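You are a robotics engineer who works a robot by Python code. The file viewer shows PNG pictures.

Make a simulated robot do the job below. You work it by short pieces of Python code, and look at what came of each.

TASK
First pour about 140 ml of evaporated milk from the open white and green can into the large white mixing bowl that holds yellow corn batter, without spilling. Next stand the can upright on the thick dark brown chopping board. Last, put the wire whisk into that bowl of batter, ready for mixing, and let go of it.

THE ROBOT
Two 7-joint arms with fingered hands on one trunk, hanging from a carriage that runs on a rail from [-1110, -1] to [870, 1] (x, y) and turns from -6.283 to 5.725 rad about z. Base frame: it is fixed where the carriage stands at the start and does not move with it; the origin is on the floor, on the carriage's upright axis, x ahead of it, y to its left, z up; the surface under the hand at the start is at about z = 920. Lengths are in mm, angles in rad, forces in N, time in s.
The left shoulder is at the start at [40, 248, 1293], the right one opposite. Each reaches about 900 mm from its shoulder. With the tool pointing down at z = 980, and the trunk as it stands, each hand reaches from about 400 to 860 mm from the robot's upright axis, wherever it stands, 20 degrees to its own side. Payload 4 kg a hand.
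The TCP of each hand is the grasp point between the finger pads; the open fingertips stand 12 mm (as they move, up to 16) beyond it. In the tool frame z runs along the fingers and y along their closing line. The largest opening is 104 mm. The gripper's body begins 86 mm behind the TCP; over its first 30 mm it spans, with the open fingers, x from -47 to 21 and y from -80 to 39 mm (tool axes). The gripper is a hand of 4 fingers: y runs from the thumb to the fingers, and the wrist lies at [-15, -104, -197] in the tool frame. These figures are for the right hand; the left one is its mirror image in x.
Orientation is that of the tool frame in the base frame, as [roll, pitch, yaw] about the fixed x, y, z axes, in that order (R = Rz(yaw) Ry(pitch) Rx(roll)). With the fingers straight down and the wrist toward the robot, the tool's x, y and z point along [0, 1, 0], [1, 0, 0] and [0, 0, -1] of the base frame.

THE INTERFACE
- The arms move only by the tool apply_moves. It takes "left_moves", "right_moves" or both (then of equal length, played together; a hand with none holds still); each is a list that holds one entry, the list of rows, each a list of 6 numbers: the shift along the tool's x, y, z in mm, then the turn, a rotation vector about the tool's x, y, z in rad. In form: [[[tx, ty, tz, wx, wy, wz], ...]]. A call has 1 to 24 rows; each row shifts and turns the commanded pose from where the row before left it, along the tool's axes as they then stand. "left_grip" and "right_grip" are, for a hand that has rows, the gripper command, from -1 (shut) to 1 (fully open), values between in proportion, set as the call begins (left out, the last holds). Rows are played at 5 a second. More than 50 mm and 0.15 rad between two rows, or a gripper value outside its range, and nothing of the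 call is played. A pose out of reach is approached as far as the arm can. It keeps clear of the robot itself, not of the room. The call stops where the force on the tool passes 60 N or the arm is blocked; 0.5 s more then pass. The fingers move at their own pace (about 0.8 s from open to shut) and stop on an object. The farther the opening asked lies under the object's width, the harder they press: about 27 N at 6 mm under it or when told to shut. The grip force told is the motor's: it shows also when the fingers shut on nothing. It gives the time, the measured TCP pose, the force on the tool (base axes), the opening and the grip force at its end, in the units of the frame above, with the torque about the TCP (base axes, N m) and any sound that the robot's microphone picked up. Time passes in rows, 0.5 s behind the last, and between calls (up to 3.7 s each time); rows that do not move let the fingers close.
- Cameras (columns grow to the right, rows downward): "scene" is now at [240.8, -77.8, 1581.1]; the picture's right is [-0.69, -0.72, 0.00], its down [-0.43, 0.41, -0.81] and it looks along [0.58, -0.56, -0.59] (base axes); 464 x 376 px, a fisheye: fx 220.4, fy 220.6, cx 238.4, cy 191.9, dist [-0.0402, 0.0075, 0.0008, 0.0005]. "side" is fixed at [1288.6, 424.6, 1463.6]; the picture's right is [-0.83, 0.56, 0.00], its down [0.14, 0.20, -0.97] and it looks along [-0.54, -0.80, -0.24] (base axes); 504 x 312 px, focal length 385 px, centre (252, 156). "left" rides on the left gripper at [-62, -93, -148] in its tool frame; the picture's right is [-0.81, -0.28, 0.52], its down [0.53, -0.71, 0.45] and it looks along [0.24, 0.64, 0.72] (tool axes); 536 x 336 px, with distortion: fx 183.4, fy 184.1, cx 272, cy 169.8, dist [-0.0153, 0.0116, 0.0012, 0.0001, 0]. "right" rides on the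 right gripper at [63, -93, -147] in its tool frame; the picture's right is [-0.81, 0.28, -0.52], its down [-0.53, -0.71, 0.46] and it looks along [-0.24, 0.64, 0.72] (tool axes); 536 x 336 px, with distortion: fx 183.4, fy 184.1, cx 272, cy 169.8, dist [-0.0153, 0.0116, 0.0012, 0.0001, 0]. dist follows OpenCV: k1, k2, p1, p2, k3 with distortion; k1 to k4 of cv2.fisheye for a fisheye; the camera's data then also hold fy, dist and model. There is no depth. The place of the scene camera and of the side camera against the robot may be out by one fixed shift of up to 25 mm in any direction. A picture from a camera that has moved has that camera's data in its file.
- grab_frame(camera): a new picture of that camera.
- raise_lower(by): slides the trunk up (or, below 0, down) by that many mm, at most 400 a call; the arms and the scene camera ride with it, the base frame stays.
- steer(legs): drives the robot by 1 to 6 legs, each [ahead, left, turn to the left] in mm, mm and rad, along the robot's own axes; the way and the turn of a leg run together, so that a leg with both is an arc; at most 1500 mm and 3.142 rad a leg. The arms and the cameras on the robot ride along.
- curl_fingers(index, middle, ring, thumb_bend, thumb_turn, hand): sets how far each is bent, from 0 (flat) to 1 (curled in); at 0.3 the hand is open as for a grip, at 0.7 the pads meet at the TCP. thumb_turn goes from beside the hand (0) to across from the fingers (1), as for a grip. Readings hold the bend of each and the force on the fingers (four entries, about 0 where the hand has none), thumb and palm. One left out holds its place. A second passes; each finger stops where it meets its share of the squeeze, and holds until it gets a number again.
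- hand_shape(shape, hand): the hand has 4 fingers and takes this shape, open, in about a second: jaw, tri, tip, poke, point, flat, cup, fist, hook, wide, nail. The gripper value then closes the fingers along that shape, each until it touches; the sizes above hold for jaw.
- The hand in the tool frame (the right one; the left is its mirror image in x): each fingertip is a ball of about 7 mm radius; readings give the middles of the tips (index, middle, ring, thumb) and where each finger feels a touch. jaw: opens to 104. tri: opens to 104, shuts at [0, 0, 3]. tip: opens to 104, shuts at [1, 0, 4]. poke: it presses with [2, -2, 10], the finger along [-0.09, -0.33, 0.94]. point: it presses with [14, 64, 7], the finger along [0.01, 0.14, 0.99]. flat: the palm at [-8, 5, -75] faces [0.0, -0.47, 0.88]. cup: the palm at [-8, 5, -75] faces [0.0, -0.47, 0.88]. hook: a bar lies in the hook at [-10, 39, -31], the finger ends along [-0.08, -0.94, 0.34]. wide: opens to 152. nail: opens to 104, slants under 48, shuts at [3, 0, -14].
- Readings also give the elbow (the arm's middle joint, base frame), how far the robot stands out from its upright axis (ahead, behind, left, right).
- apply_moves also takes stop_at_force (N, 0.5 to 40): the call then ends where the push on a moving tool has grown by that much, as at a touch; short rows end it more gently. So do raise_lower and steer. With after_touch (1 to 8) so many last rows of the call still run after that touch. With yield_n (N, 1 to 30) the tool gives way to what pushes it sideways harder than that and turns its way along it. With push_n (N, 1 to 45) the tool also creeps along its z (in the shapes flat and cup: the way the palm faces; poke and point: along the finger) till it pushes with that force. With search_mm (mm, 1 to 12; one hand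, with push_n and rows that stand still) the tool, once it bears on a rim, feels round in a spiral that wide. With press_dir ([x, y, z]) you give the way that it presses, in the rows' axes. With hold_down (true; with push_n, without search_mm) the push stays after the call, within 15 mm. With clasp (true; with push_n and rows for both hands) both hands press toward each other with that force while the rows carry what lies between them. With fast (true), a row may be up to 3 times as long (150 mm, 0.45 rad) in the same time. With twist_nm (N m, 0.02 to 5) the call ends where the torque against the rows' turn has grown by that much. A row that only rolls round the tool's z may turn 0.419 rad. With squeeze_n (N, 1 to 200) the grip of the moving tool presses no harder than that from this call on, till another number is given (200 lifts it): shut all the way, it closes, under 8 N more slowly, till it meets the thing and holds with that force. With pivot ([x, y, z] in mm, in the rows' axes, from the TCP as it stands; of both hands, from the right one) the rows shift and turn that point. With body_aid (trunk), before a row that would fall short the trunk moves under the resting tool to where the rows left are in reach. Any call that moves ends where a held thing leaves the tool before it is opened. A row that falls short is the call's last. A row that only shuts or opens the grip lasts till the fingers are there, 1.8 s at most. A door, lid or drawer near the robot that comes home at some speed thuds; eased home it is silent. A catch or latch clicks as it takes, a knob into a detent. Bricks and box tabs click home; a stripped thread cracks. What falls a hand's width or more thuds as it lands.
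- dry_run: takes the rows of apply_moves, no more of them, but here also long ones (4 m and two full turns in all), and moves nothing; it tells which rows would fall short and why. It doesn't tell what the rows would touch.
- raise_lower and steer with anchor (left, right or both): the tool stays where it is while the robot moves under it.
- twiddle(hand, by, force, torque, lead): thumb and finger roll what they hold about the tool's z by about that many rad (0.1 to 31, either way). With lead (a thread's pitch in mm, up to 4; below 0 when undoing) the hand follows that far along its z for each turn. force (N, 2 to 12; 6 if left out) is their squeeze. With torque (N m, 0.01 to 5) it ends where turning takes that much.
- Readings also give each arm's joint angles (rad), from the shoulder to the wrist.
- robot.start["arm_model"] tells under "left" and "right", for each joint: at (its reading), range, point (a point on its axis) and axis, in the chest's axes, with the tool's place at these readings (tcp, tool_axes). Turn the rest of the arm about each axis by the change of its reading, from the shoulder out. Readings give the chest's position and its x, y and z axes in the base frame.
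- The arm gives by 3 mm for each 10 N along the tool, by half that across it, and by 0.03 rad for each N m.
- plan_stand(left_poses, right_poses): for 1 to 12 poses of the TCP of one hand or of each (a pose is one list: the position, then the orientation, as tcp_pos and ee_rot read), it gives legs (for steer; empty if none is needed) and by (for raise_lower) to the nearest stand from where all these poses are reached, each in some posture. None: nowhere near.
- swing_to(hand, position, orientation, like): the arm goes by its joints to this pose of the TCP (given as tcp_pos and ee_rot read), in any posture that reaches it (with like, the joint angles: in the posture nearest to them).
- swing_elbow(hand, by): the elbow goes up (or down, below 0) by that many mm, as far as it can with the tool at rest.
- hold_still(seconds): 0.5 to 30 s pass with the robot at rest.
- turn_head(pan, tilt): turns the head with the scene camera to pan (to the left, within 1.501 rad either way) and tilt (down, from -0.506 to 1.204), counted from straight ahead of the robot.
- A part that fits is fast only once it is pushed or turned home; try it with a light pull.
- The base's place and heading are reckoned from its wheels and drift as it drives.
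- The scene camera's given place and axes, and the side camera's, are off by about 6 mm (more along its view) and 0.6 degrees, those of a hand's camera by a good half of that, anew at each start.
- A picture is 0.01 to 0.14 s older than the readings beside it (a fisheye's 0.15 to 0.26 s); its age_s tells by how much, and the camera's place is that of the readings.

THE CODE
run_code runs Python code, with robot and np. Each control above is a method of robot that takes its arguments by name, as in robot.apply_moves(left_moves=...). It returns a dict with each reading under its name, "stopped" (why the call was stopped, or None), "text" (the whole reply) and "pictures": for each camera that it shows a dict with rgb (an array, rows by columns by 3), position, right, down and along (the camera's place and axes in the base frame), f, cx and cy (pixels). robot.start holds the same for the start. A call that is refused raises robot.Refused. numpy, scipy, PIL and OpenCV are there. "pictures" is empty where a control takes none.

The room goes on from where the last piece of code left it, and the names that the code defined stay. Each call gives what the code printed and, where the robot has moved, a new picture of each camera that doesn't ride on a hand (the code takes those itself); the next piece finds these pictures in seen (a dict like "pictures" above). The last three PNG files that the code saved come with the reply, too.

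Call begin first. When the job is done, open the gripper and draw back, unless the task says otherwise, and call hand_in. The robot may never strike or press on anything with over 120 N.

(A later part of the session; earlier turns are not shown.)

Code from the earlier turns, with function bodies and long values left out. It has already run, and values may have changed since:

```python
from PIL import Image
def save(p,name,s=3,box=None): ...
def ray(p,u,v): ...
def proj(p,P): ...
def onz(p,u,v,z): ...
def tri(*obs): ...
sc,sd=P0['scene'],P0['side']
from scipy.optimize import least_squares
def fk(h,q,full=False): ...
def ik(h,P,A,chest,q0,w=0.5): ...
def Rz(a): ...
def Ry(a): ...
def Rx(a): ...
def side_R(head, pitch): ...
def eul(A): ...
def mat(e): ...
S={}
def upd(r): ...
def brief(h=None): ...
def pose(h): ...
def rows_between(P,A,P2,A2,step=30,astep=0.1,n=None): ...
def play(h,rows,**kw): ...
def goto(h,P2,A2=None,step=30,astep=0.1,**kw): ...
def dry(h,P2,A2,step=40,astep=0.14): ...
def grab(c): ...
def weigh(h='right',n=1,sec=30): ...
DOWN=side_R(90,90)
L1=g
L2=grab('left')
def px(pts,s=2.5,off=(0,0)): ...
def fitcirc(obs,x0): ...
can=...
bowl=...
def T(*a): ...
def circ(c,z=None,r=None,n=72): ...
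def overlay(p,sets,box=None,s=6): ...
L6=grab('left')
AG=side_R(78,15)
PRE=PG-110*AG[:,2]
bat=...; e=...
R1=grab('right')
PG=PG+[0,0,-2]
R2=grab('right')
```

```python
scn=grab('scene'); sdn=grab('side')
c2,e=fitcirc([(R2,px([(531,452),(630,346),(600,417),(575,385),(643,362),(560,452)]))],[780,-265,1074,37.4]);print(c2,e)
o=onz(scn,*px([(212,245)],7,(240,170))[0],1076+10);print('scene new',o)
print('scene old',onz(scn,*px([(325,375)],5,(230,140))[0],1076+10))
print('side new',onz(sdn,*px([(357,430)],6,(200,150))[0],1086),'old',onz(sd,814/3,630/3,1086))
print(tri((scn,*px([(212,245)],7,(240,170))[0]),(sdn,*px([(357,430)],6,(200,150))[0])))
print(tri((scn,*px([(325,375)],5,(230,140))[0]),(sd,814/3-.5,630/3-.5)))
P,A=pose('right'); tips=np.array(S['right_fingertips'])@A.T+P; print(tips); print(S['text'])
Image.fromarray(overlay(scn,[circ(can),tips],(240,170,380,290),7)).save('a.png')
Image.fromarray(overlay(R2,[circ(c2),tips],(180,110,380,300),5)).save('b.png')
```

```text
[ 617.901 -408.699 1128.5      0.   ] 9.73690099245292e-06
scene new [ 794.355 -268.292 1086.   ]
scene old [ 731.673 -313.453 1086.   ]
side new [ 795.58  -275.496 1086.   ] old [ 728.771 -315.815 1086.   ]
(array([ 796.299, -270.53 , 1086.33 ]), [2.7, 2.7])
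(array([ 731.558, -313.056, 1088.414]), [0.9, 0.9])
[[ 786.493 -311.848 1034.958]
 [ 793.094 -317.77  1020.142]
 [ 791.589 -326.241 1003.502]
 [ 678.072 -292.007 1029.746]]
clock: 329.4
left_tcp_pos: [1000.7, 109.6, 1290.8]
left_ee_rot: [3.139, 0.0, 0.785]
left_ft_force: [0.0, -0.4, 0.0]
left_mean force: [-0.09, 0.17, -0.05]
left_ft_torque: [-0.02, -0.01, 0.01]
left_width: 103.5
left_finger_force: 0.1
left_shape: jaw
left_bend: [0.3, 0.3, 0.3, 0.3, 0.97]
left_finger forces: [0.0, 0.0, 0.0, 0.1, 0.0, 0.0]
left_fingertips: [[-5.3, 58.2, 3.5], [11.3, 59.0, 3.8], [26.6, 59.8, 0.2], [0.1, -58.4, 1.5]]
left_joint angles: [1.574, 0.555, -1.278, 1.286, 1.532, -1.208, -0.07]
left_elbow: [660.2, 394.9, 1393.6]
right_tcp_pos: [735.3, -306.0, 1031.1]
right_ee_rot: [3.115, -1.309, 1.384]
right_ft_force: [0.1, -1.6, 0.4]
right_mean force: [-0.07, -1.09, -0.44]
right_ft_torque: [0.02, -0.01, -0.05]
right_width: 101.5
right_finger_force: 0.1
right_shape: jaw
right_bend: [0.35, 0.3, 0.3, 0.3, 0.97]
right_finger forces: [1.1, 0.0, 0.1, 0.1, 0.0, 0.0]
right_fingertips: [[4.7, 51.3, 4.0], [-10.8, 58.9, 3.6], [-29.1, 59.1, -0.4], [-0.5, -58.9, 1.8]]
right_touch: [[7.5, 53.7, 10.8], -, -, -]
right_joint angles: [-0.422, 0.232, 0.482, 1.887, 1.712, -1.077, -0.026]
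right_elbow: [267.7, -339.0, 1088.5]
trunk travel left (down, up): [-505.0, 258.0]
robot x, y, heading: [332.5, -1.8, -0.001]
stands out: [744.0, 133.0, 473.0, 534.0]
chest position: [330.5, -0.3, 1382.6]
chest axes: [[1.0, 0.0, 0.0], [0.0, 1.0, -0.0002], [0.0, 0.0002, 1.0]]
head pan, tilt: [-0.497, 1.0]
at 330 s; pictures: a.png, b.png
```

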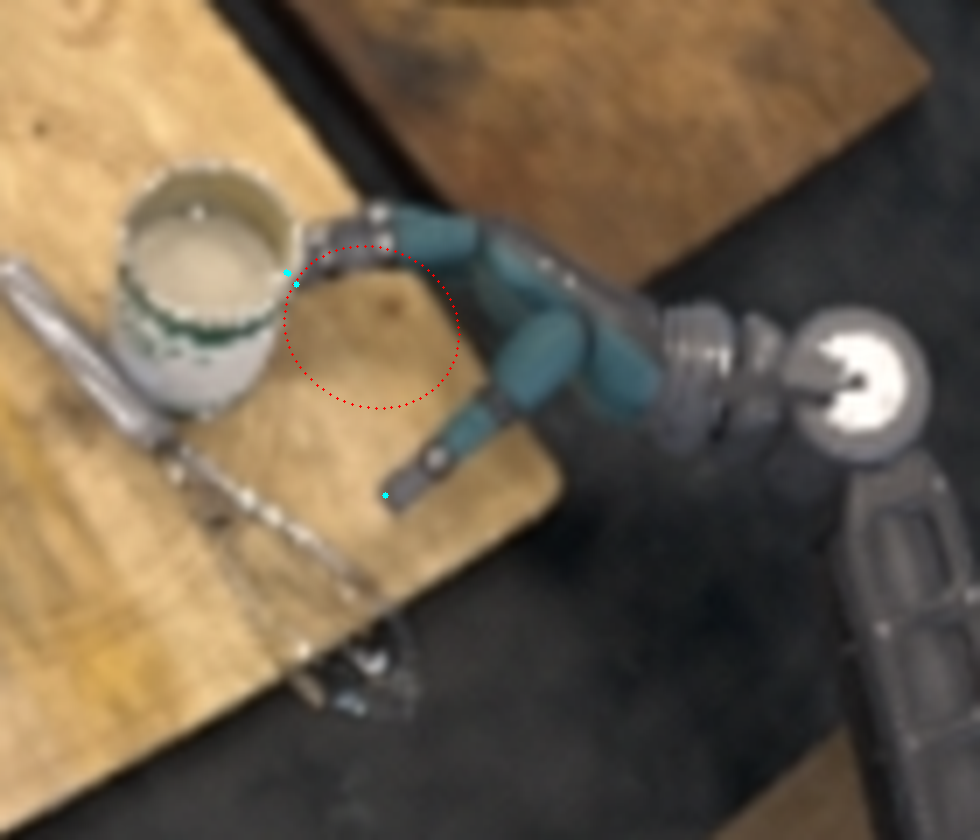

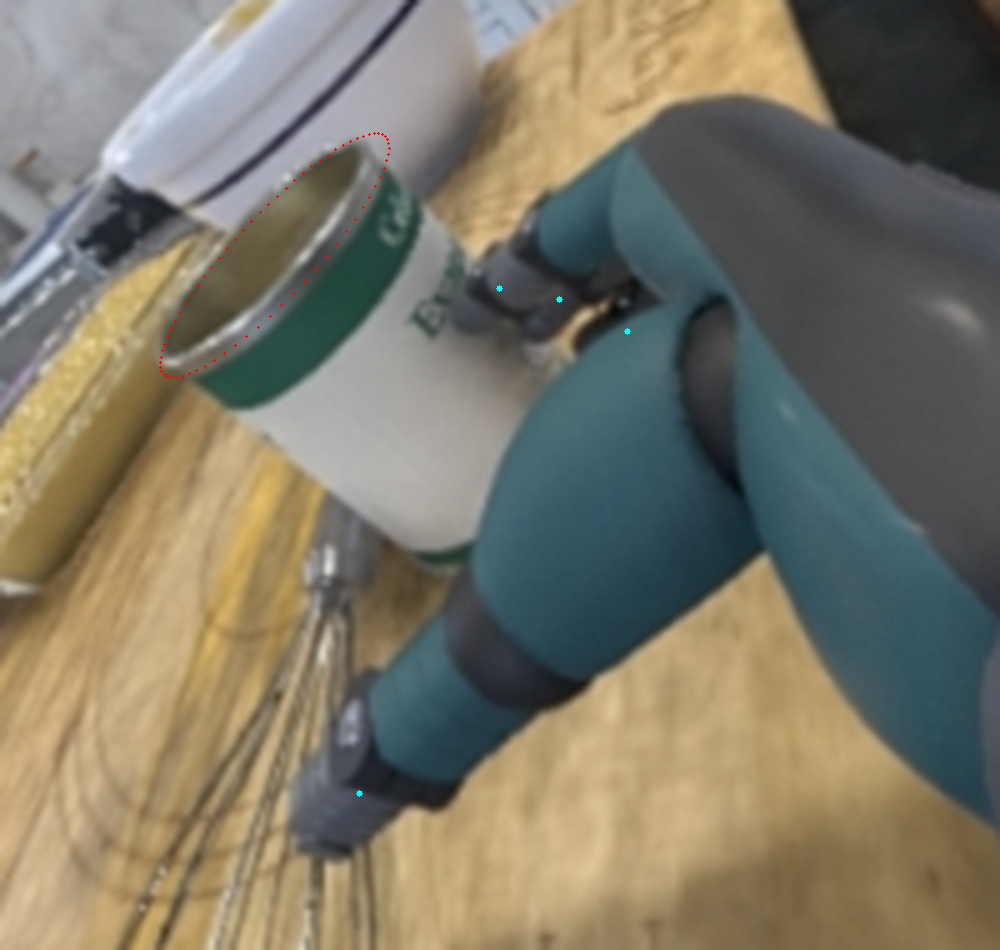

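```python
P,A=pose('right')
for i in range(3):
    goto('right',P-AG[:,2]*20*(i+1),AG,step=7); print(S['right_finger forces'],S['right_joint angles'])
goto('left',[900,-40,1260],Rz(-45)@DOWN)
goto('left',[860,-130,1200],Rz(-45)@DOWN); upd(robot.hold_still(seconds=1))
L7=grab('left'); R3=grab('right')
c2=np.array([799,-268,1076,37.4])
Image.fromarray(overlay(L7,[circ(c2),circ(c2,976)],(250,100,536,336),4.5)).save('a.png')
Image.fromarray(overlay(R3,[circ(c2),circ(c2,976)],(150,110,380,330),4.5)).save('b.png')
```

```text
right at [ 731.7 -324.6 1036.4] err [0.417 0.296 0.124] 0.002 F [-0.7, 0.4, -0.3]
[0.0, 0.0, 0.1, 0.0, 0.0, 0.0] [-0.422, 0.26, 0.518, 1.871, 1.742, -1.107, -0.016]
right at [ 726.1 -342.9 1040.2] err [-1.167  0.893 -1.253] 0.002 F [-0.3, 0.5, 0.2]
[0.0, 0.1, 0.0, 0.0, 0.0, 0.0] [-0.422, 0.284, 0.557, 1.852, 1.773, -1.14, -0.019]
right at [ 723.7 -363.1 1046.6] err [ 0.45  -0.411 -0.029] 0.005 F [-0.8, 1.3, -0.8]
[0.0, 0.1, 0.0, 0.0, 0.1, 0.1] [-0.417, 0.318, 0.592, 1.826, 1.799, -1.173, -0.016]
left at [ 898.7  -39.8 1258. ] err [-1.3  0.2 -2. ] 0.007 F [-0.6, 0.2, 1.0]
left at [ 859.7 -130.5 1200.4] err [-0.3 -0.5  0.4] 0.003 F [0.0, 0.2, 0.4]
at 337 s; pictures: scene, side, a.png, b.png
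```

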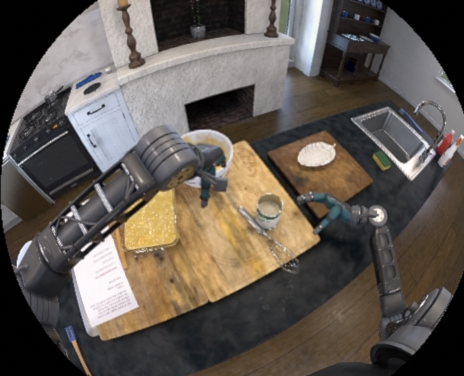

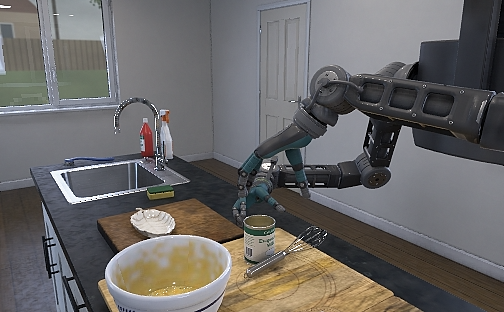

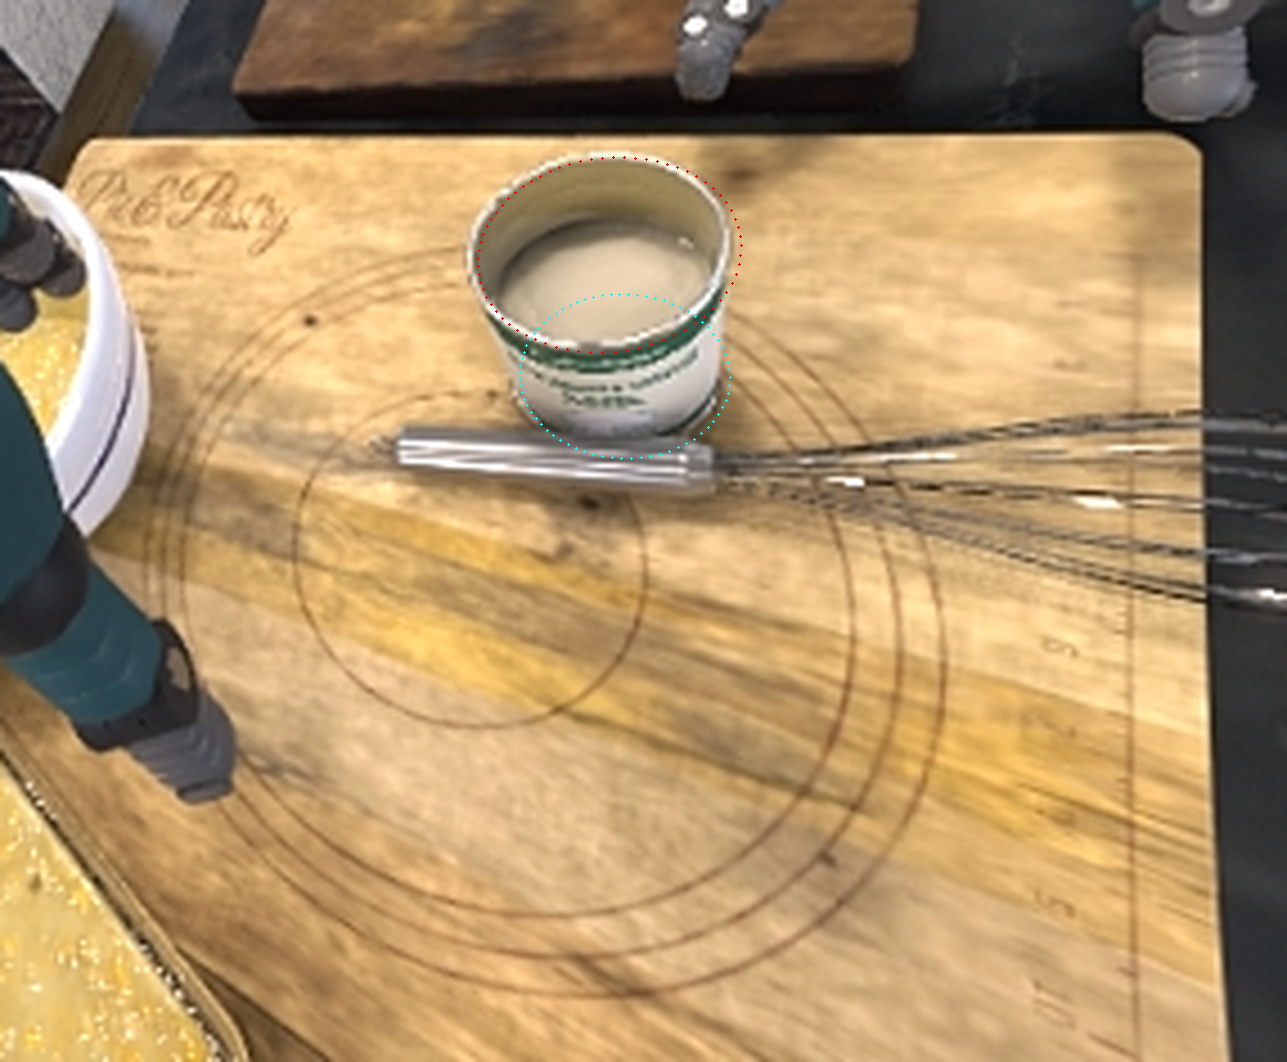

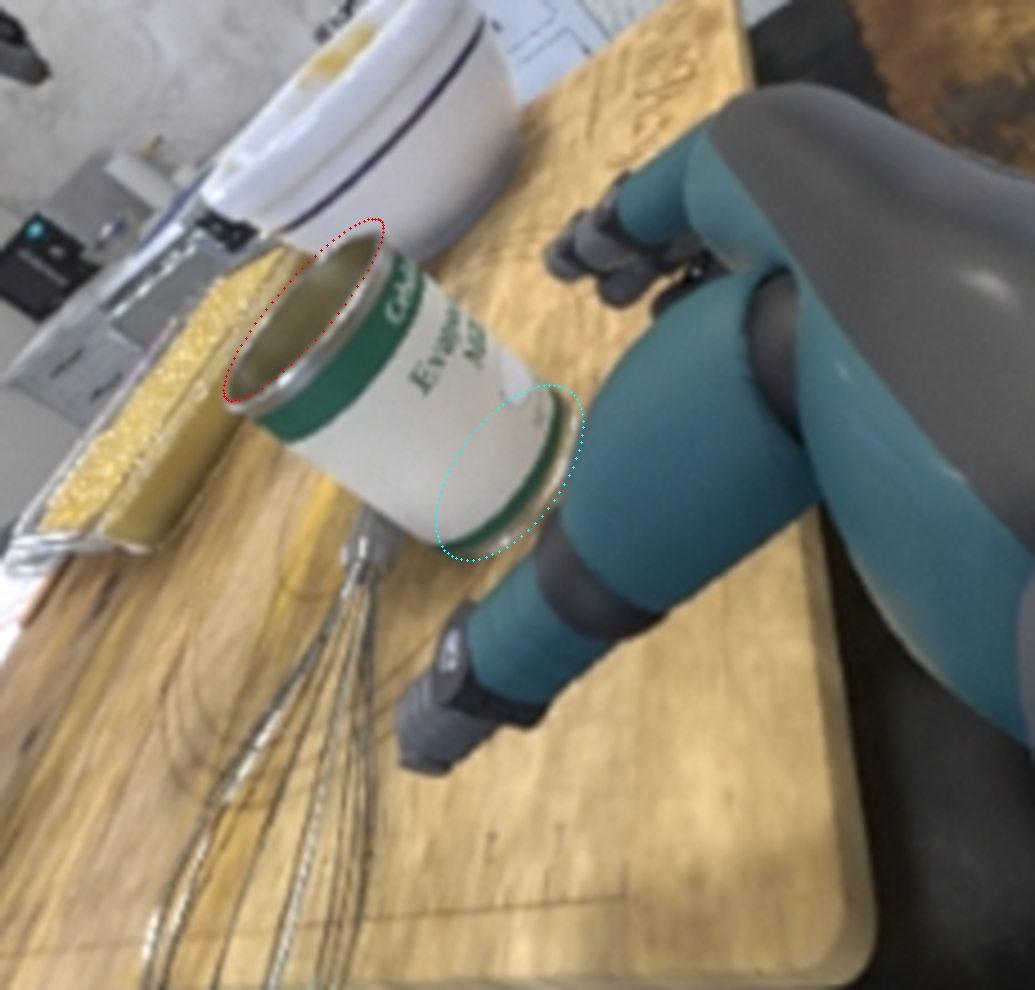

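```python
pts=px([(470,260),(600,153),(732,240),(600,350),(510,185),(700,182),(695,315),(505,322)],4.5,(250,100))
Q=np.array([onz(L7,u,v,1076) for u,v in pts]); r=least_squares(lambda x:np.hypot(Q[:,0]-x[0],Q[:,1]-x[1])-x[2],[800,-268,37]); print(r.x)
c2=np.array([r.x[0],r.x[1],1076,37.4])
PG=np.array([c2[0]-0.5,c2[1],1029.])+6*AG[:,2]*[1,1,0]
ims=[]
for d in (95,65,40):
    goto('right',PG-d*AG[:,2],AG,step=6); print(S['right_finger forces'],S['right_joint angles'])
    g=grab('left'); ims.append(overlay(g,[circ(c2)],(300,60,480,220),3))
    if max(S['right_finger forces'])>0.4: break
Image.fromarray(np.hstack(ims)).save('a.png')
```

```text
[ 801.55  -269.156   37.885]
right at [ 784.3 -352.9 1051.9] err [ 1.124  0.345 -1.688] 0.006 F [0.0, 0.4, 0.0]
[0.0, 0.1, 0.0, 0.0, 0.0, 0.0] [-0.262, 0.368, 0.487, 1.737, 1.735, -1.119, 0.042]
right at [ 788.8 -325.6 1047.9] err [-0.401 -0.7    2.077] 0.009 F [0.2, 0.6, 0.2]
[0.1, 0.0, 0.0, 0.0, 0.0, 0.1] [-0.267, 0.325, 0.442, 1.773, 1.693, -1.068, 0.052]
right at [ 793.7 -300.1 1038.9] err [-0.522  1.18  -0.453] 0.009 F [-0.1, 0.2, 0.6]
[0.0, 0.0, 0.0, 0.0, 0.0, 0.0] [-0.262, 0.297, 0.393, 1.787, 1.653, -1.033, 0.044]
at 343 s; pictures: scene, side, a.png
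```

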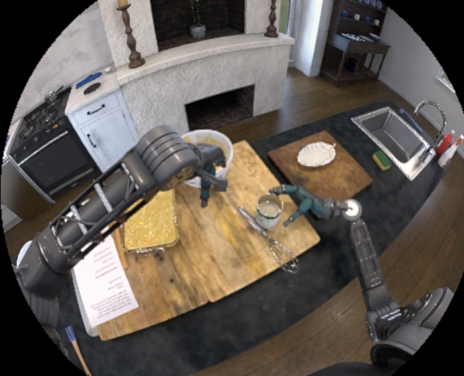

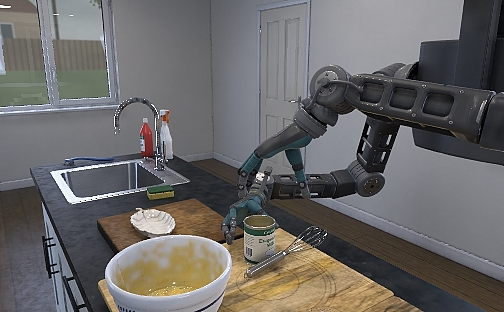

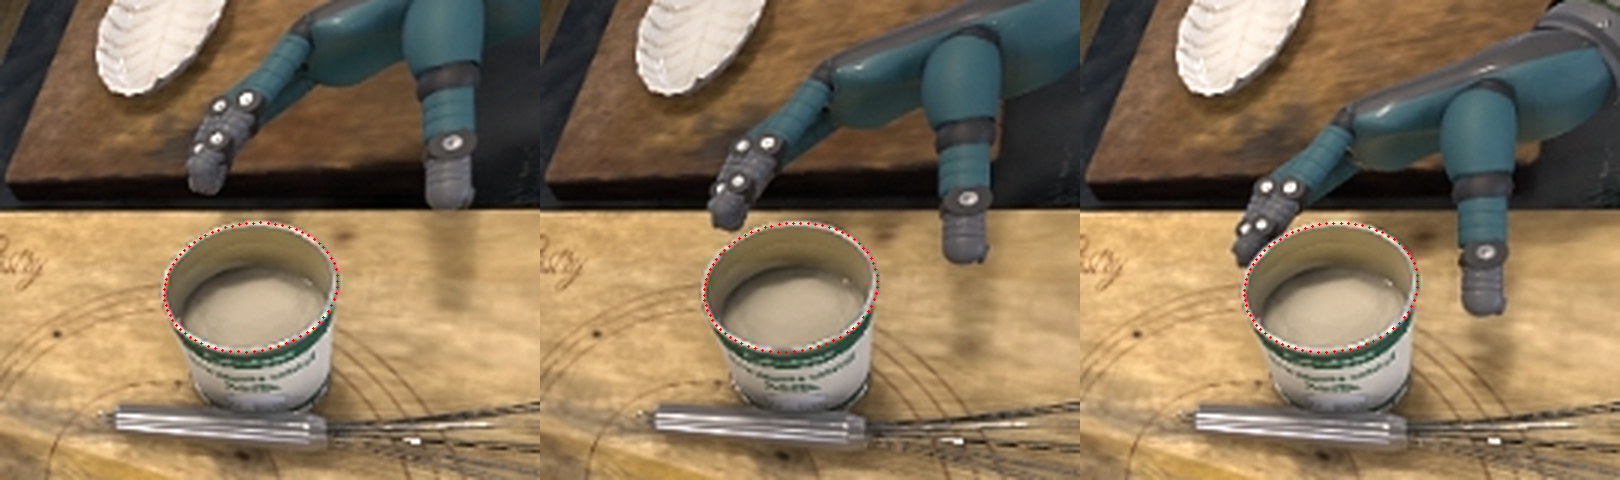

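```python
ims=[]
for d in (20,0):
    goto('right',PG-d*AG[:,2],AG,step=5); print(S['right_finger forces'],S['right_joint angles'])
    P,A=pose('right'); tips=np.array(S['right_fingertips'])@A.T+P
    g=grab('left'); ims.append(overlay(g,[circ(c2),tips],(300,80,480,240),4))
    if max(S['right_finger forces'])>0.4: break
Image.fromarray(np.hstack(ims)).save('a.png')
Image.fromarray(overlay(grab('right'),[circ(c2),circ(c2,976)],(150,110,380,330),4)).save('b.png')
```

```text
right at [ 799.  -283.5 1034.1] err [ 0.762 -1.117 -0.076] 0.006 F [1.1, 0.1, 0.5]
[0.1, 0.0, 0.0, 0.1, 0.1, 0.0] [-0.262, 0.276, 0.358, 1.801, 1.616, -0.998, 0.061]
right at [ 802.9 -262.1 1028.5] err [ 0.645  1.387 -0.5  ] 0.006 F [-0.2, -0.6, 0.8]
[0.1, 0.1, 0.0, 0.0, 0.0, 0.0] [-0.253, 0.251, 0.319, 1.803, 1.595, -0.976, 0.054]
at 345 s; pictures: scene, side, a.png, b.png
```

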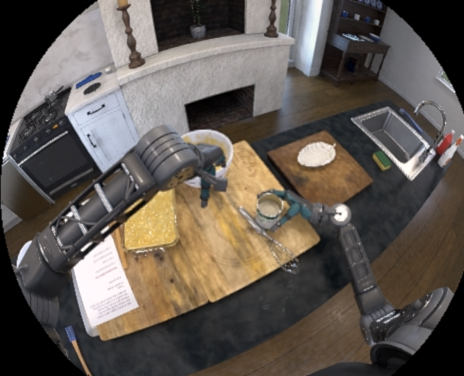

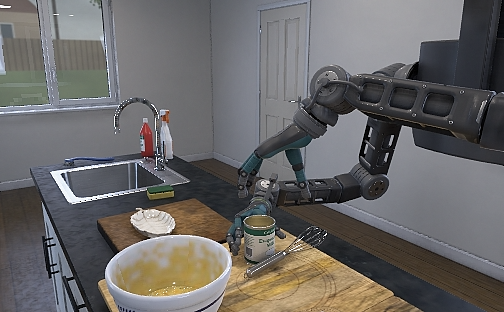

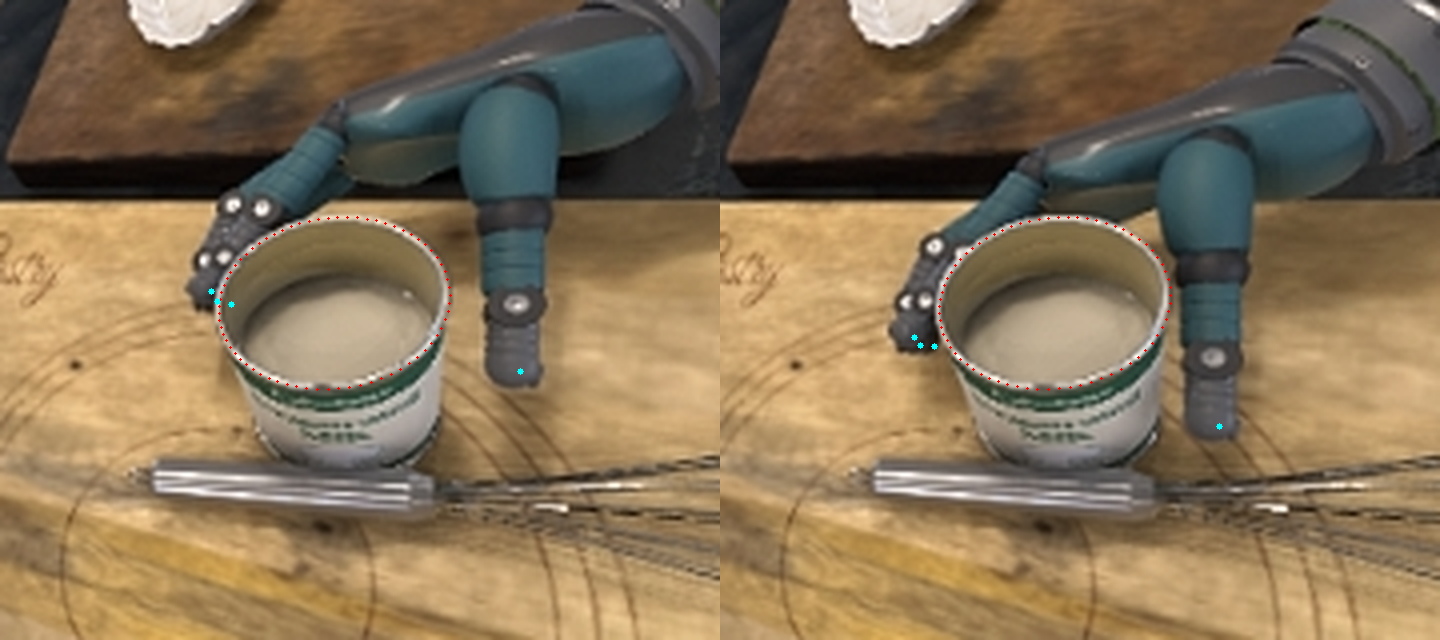

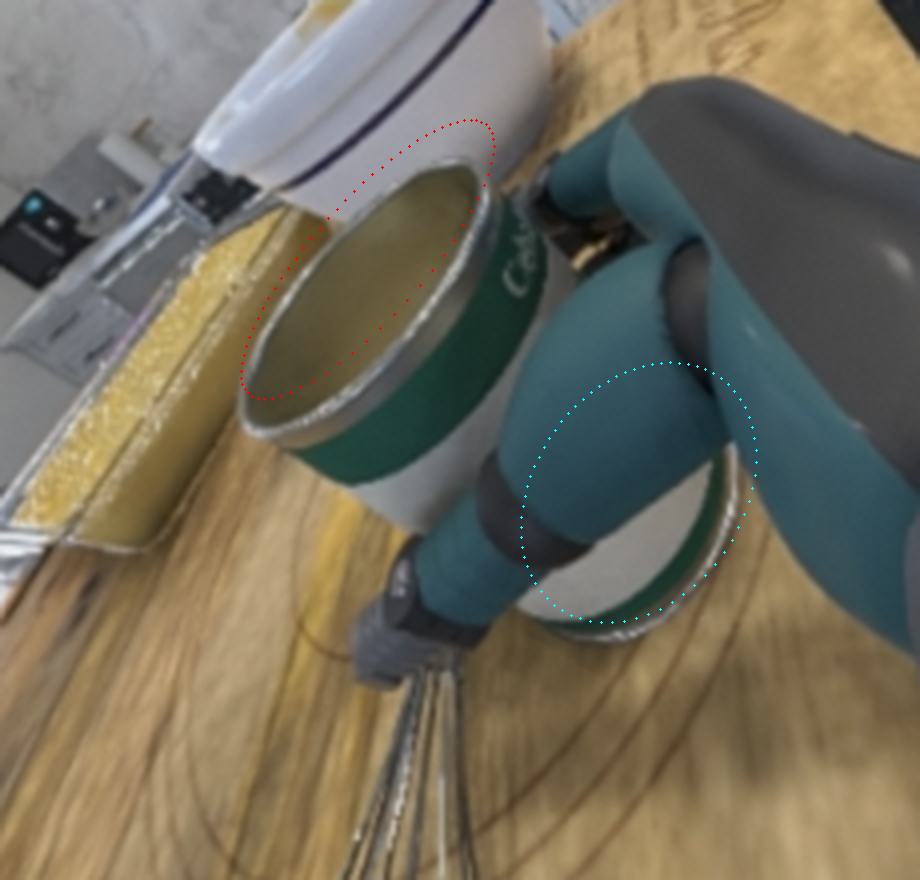

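```python
R4=grab('right')
def fitc_r(obs,x0,rad):
    def f(x):
        res=[]
        for p,pts,dz in obs:
            C=proj(p,circ([x[0],x[1],x[2]+dz,rad],n=720))
            for uv in pts: res.append(np.min(np.linalg.norm(C-uv,axis=1)))
        return res
    r=least_squares(f,x0,diff_step=1e-3); return r.x,np.sqrt(np.mean(r.fun**2))
o=[(R4,px([(243,420),(270,435),(340,412),(420,320),(487,200),(455,162),(385,195),(300,275)],4,(150,110)),0)]
print(fitc_r(o,[798,-270,1071],37.2))
goto('right',PG+[-2,0,-1],AG,step=2)
Z=[0.]*6
r=upd(robot.apply_moves(right_moves=[[Z]*8],right_grip=-1,squeeze_n=5)); print(S['right_width'],S['right_finger forces'],S['right_ft_force'],S['right_fingertips'],S.get('right_touch'))
r=upd(robot.apply_moves(right_moves=[[Z]*6],right_grip=-1,squeeze_n=200)); print(S['right_width'],S['right_finger forces'],S['right_finger_force'],S['right_mean force'],S['right_fingertips'],S.get('right_touch'))
Image.fromarray(overlay(grab('left'),[circ(c2)],(300,80,480,240),4)).save('a.png')
Image.fromarray(overlay(grab('right'),[circ(c2),circ(c2,976)],(150,110,380,330),4)).save('b.png')
```

```text
(array([ 799.949, -261.578, 1069.238]), np.float64(0.8711266440902193))
right at [ 799.8 -263.7 1029.9] err [-0.455 -0.213  1.9  ] 0.008 F [-0.4, 0.2, 0.2]
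74.9 [0.0, 2.9, 0.5, 0.0, 3.6, 0.1] [-0.9, -0.1, -0.4] [[6.1, 50.6, 4.7], [-10.7, 41.7, 4.5], [-26.4, 44.5, -0.2], [0.4, -39.5, 3.5]] [None, [-11.5, 37.2, 2.5], [-27.0, 38.2, 0.7], [0.1, -35.7, -1.7]]
64.9 [9.1, 12.9, 5.5, 0.1, 26.8, 0.0] 27.4 [0.03, 0.56, 0.1] [[6.1, 43.6, 5.8], [-10.7, 41.7, 4.5], [-27.3, 42.9, -0.2], [0.5, -36.9, 3.2]] [[6.2, 38.8, -11.1], [-10.9, 37.9, 3.8], [-26.8, 39.0, 1.0], [1.2, -34.0, -0.7]]
at 350 s; pictures: scene, side, a.png, b.png
```

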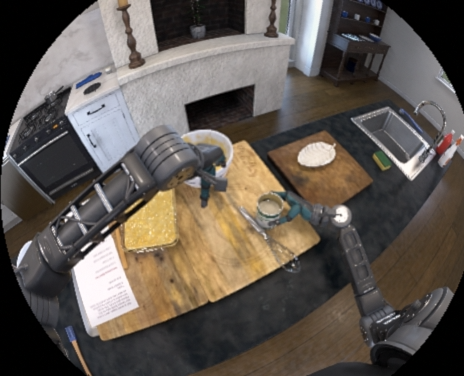

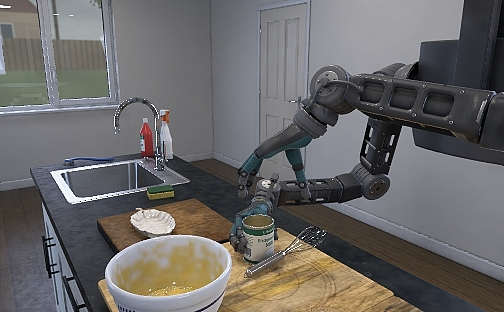

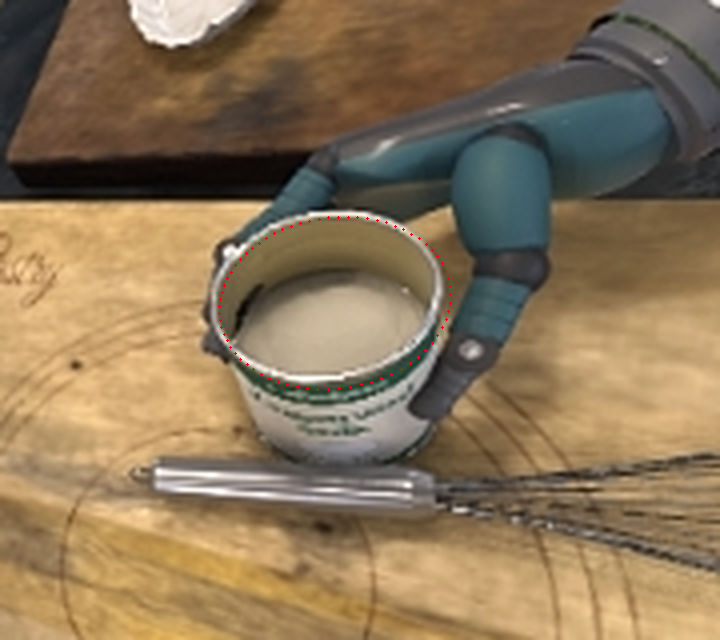

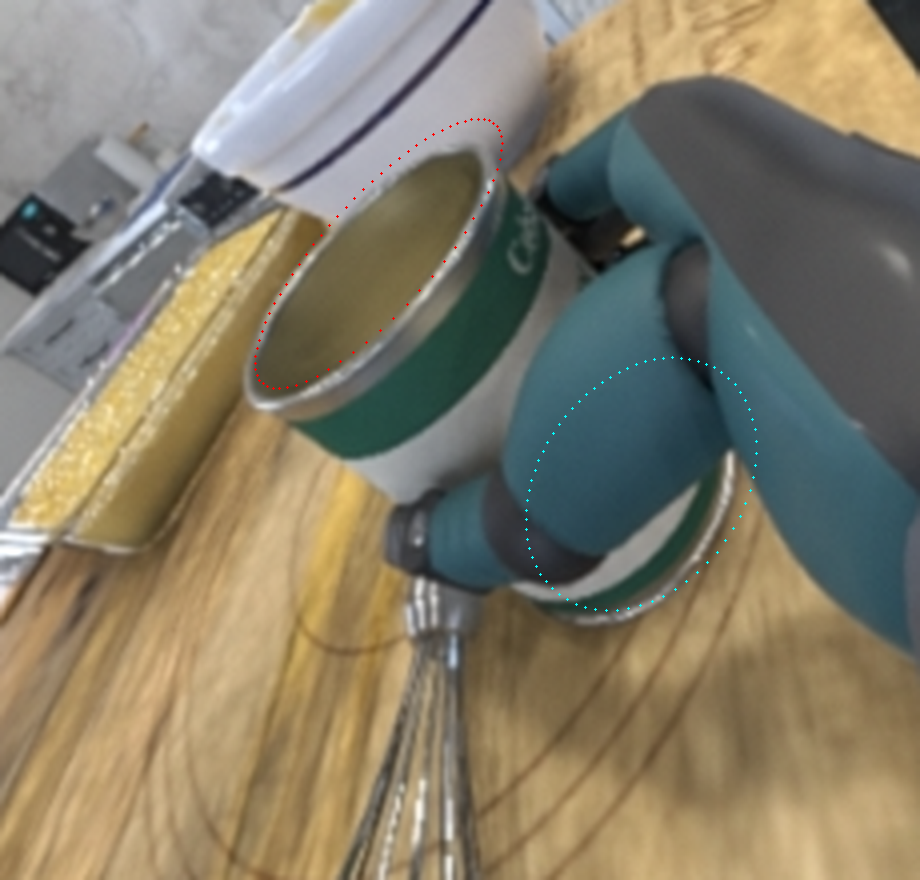

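```python
Pg,Ag=pose('right'); print(Pg,eul(Ag))
goto('right',Pg+[0,-4,12],Ag,step=3)
goto('right',Pg+[0,-12,70],Ag,step=8)
W0=weigh('right',5); brief('right'); print(S['right_finger forces'],S.get('right_touch'))
L8=grab('left'); R5=grab('right'); P8,A8=pose('right')
c3=np.r_[c2[:3]+P8-Pg,37.4]
Image.fromarray(overlay(L8,[circ(c3)],(300,40,500,240),4)).save('a.png')
Image.fromarray(overlay(R5,[circ(c3),circ(c3,c3[2]-100)],(150,110,380,330),4)).save('b.png')
save(grab('side'),'c.png',6,(200,150,360,290))
```

```text
[ 799.5 -264.  1030. ] [ 3.126 -1.311  1.374]
right at [ 799.1 -269.  1039.6] err [-0.4 -1.  -2.4] 0.006 F [0.6, -0.4, -3.4]
right at [ 799.2 -276.7 1100.6] err [-0.3 -0.7  0.6] 0.006 F [0.0, -0.6, -3.6]
Fz [-3.01 -2.99 -2.96 -2.97 -2.93] mean [-0.008 -0.014 -2.972]
right pos [799.1, -276.6, 1100.3] rot [-3.137, -1.313, 1.352] F [0.7, -0.5, -2.9] T [0.05, -0.02, 0.01] w 65.7 ff 27.2 q [-0.269, 0.326, 0.374, 1.97, 1.56, -0.99, 0.274] elb [317.7, -360.6, 1083.3]
stopped None chest [329.0, 0.4, 1383.1] t 503.9
[8.7, 12.0, 5.2, 0.1, 24.9, 0.0] [[7.5, 39.3, -12.6], [-12.1, 37.3, 3.0], [-26.9, 39.0, -0.1], [-0.3, -33.5, -2.5]]
at 504 s; pictures: scene, side, a.png, b.png, c.png
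```

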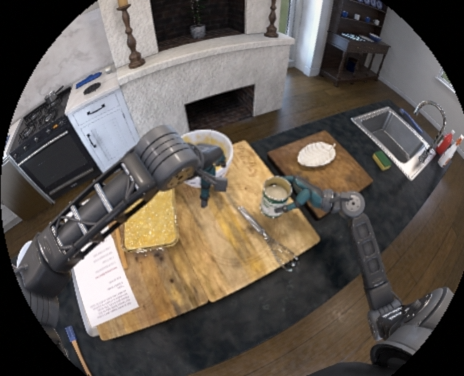

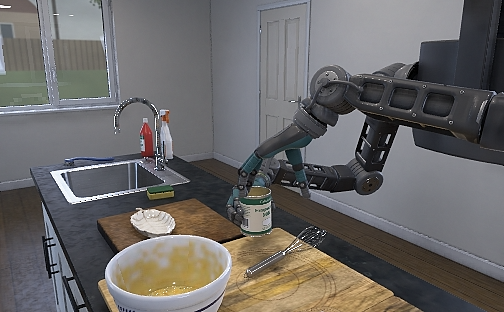

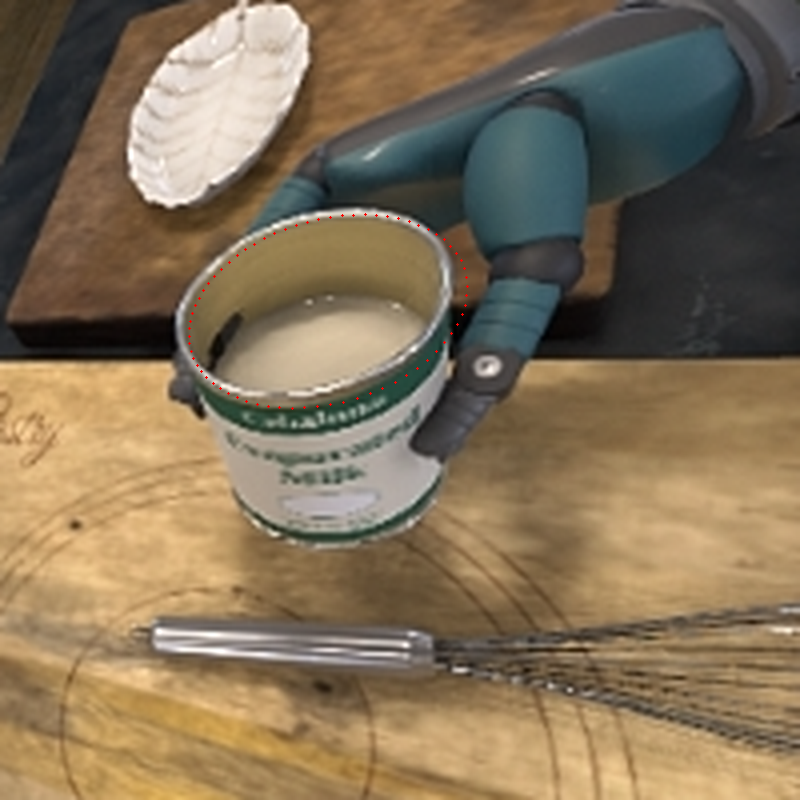

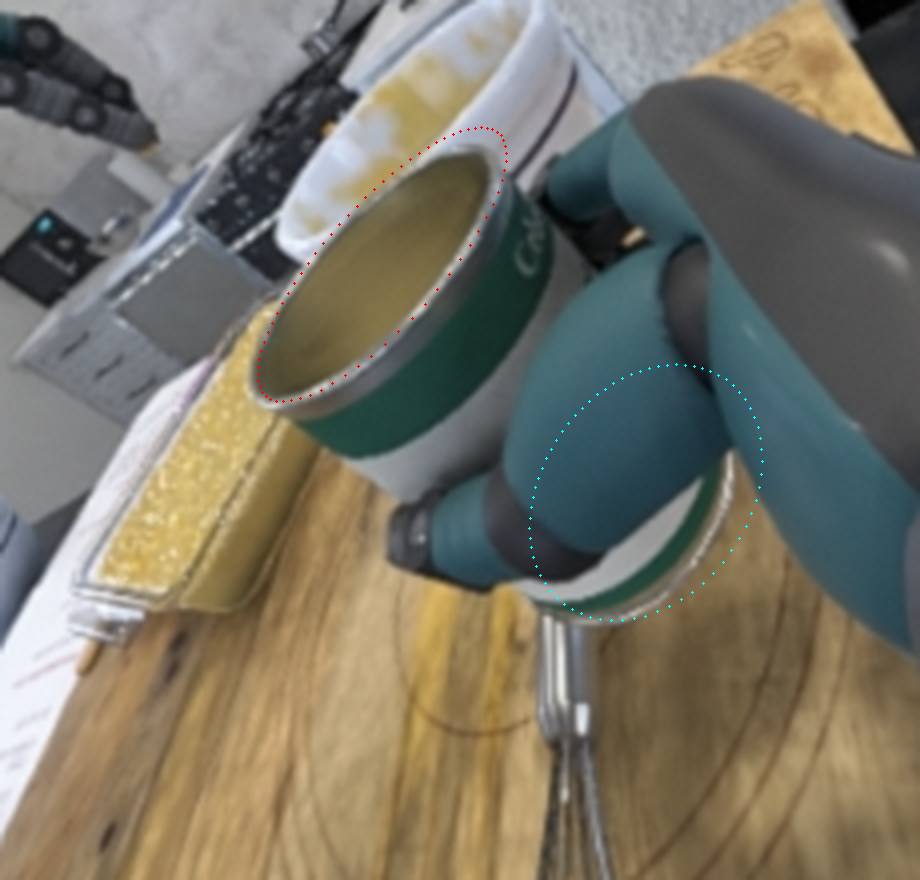

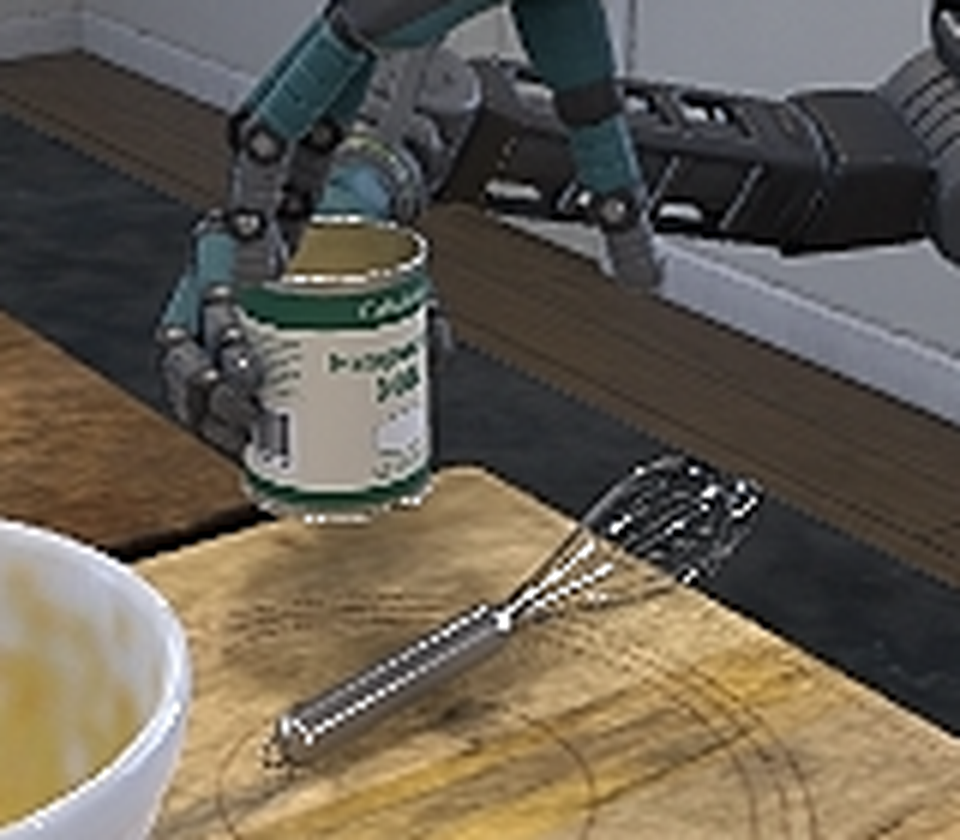

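```python
def circ3(c,ax,r,n=72):
    ax=ax/np.linalg.norm(ax);u=np.cross(ax,[0.3,1,0.1]);u/=np.linalg.norm(u);v=np.cross(ax,u);a=np.linspace(0,2*np.pi,n)
    return c+r*(np.outer(np.cos(a),u)+np.outer(np.sin(a),v))
obs=[(L8,px([(179,320),(215,260),(290,220),(360,210),(425,230),(451,285),(420,350),(360,386),(280,398),(205,378)],4,(300,40)),0),
     (L8,px([(240,510),(275,535),(325,545),(390,536),(430,507)],4,(300,40)),-99),
     (R5,px([(251,385),(275,408),(340,385),(420,310),(497,185),(470,149),(395,185),(300,275)],4,(150,110)),0),
     (R5,px([(560,613),(615,621),(680,575),(730,490)],4,(150,110)),-99)]
def f(x):
    ax=np.array([x[3],x[4],1]);ax/=np.linalg.norm(ax);res=[]
    for p,pts,dz in obs:
        C=proj(p,circ3(x[:3]+dz*ax,ax,37.2,1500))
        res+=[np.min(np.linalg.norm(C-uv,axis=1)) for uv in pts]
    return res
from scipy.optimize import minimize
r=minimize(lambda x:np.sum(np.square(f(x*[1,1,1,.02,.02]))),[804,-281,1144,0.1,0.1],method='Powell'); x=r.x*[1,1,1,.02,.02]; print(x,np.sqrt(r.fun/27))
axw=np.array([x[3],x[4],1]);axw/=np.linalg.norm(axw)
TOPt=A8.T@(x[:3]-P8); AXt=A8.T@axw; print(TOPt,AXt)
# can frame in tool: f forward, s side, a axis
Ft=np.array([0,0,1.])-AXt*AXt[2];Ft/=np.linalg.norm(Ft); Ct=np.array([Ft,np.cross(AXt,Ft),AXt]).T
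LIPt=TOPt+37.2*Ft
def vol(th,R=36.2,H=98):
    xs=np.linspace(-R,R,2001);h=np.clip(H-(R-xs)*np.tan(np.radians(th)),0,None);return np.trapezoid(2*np.sqrt(np.clip(R*R-xs*xs,0,None))*h,xs)/1000
print([(t,round(vol(t))) for t in range(42,78,2)])
def canpose(lip,head,tilt):
    A=Rz(head)@Ry(tilt)@Ct.T; return np.array(lip,float)-A@LIPt,A
def canpts(P,A):
    top=P+A@TOPt;ax=A@AXt;return [circ3(top,ax,37.2),circ3(top-100*ax,ax,37.2)]
HEAD=72
q=S['right_joint angles'];ch=np.array(S['chest position'])
for lip,t in [([900,-240,1240],0),([1069,-164,1235],0),([1069,-164,1200],25),([1069,-164,1165],45),([1069,-164,1160],55),([1069,-164,1160],70)]:
    p,A=canpose(lip,HEAD,t); q,e=ik('right',p,A,ch,q); print(t,p,q,round(e,1),fk('right',q,True)[2][[3,5]].ravel()+np.r_[ch,ch],'can low',canpts(p,A)[1][:,2].min())
```

```text
[ 801.912 -281.483 1146.581   -0.003   -0.03 ] 2.2356204474977672
[ 43.692   3.732 -15.836] [ 0.959  0.003 -0.284]
[(42, 269), (44, 260), (46, 249), (48, 238), (50, 226), (52, 213), (54, 198), (56, 183), (58, 168), (60, 153), (62, 138), (64, 124), (66, 110), (68, 97), (70, 84), (72, 72), (74, 60), (76, 50)]
0 [ 885.923 -271.621 1193.6  ] [ 0.035  0.392  0.278  1.972  1.254 -0.992  0.669] 0.0 [ 409.052 -379.803 1087.766  726.775 -423.382 1234.98 ] can low 1140.0
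0 [1054.923 -195.621 1188.6  ] [ 0.544  0.225  0.018  1.397  1.07  -0.88   0.572] 0.0 [ 558.848 -321.009 1128.468  895.774 -347.383 1229.978] can low 1135.0
25 [1049.86  -211.203 1172.496] [ 0.64   0.329 -0.132  1.453  0.743 -1.097  0.71 ] 0.0 [ 577.506 -349.009 1153.912  901.719 -329.087 1291.781] can low 1109.3693531409388
45 [1047.9   -217.235 1156.531] [ 0.75   0.357 -0.295  1.43   0.527 -1.273  0.735] 0.0 [ 599.96  -353.079 1178.601  915.308 -287.26  1322.626] can low 1094.2916747777576
55 [1047.714 -217.808 1161.584] [ 0.833  0.351 -0.386  1.4    0.432 -1.38   0.73 ] 0.0 [ 616.638 -348.606 1196.662  924.54  -258.848 1343.835] can low 1102.6509187586382
70 [1048.449 -215.547 1176.477] [ 0.972  0.311 -0.528  1.314  0.303 -1.532  0.693] 0.0 [ 643.071 -332.352 1228.249  940.662 -209.229 1372.472] can low 1125.8055139247701
at 504 s; pictures: none, as the robot has not moved
```

```python
goto('left',[900,-20,1270],Rz(-45)@DOWN)
goto('left',[1010,90,1270],Rz(-50)@DOWN)
LIPXY=np.array([1069.,-164.])
def lipz(t): return np.interp(t,[0,25,45,55,68,80],[1238,1208,1172,1162,1156,1152])
rim=circ(bowl,1101,105,200)
def clear(t):
    p,A=canpose([*LIPXY,lipz(t)],HEAD,t)
    top=p+A@TOPt;ax=A@AXt
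    pts=np.vstack([circ3(top-d*ax,ax,37.5) for d in range(0,101,10)]+[circ3(top-100*ax,ax,r) for r in (10,20,30)])
    fing=np.array([[x,y,z] for x in(-45,-28,6) for y in (40,60,70) for z in (8,-20,-50)])@A.T+p
    d=lambda Q: np.min(np.linalg.norm(Q[:,None]-rim[None],axis=2))
    return round(d(pts)),round(d(fing))
print([(t,clear(t)) for t in range(0,76,5)])
p,A=canpose([890,-250,1245],HEAD,0); goto('right',p,A,step=10,astep=0.03)
p,A=canpose([*LIPXY,lipz(0)],HEAD,0); dry('right',p,A); goto('right',p,A,step=10,astep=0.03); brief('right')
P,A=pose('right')
Image.fromarray(overlay(grab('left'),canpts(P,A)+[circ(bowl)],(200,0,480,220),4)).save('a.png')
save(grab('side'),'b.png',5,(80,100,330,312))
```

```text
left at [ 898.3  -19.8 1271.9] err [-1.7  0.2  1.9] 0.003 F [-0.3, 0.3, 0.9]
left at [1012.    89.6 1269.7] err [ 2.  -0.4 -0.3] 0.005 F [-0.2, -0.5, 0.6]
[(0, (48, 53)), (5, (44, 49)), (10, (42, 46)), (15, (41, 43)), (20, (40, 42)), (25, (38, 41)), (30, (33, 38)), (35, (28, 37)), (40, (24, 35)), (45, (20, 34)), (50, (19, 37)), (55, (18, 41)), (60, (19, 47)), (65, (20, 53)), (70, (23, 60)), (75, (28, 67))]
right at [ 875.8 -279.1 1197.1] err [-0.123  2.521 -1.5  ] 0.008 F [0.2, 0.8, -3.7]
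every row is in reach
right fingertips at the last pose, as now bent (base frame): [[1099.0, -202.0, 1198.0], [1095.0, -208.0, 1183.0], [1094.0, -216.0, 1168.0], [1021.0, -181.0, 1193.0]]
right at [1054.  -194.2 1195.2] err [-0.923  1.421  3.6  ] 0.004 F [0.1, -0.7, -3.1]
right pos [1054.0, -194.2, 1195.2] rot [3.13, -1.284, 1.272] F [0.1, -0.7, -3.1] T [0.02, 0.02, -0.01] w 65.5 ff 26.7 q [0.545, 0.302, -0.066, 1.412, 1.126, -0.826, 0.628] elb [557.9, -342.0, 1134.5]
stopped None chest [329.5, 1.2, 1384.5] t 514.4
at 514 s; pictures: scene, side, a.png, b.png
```

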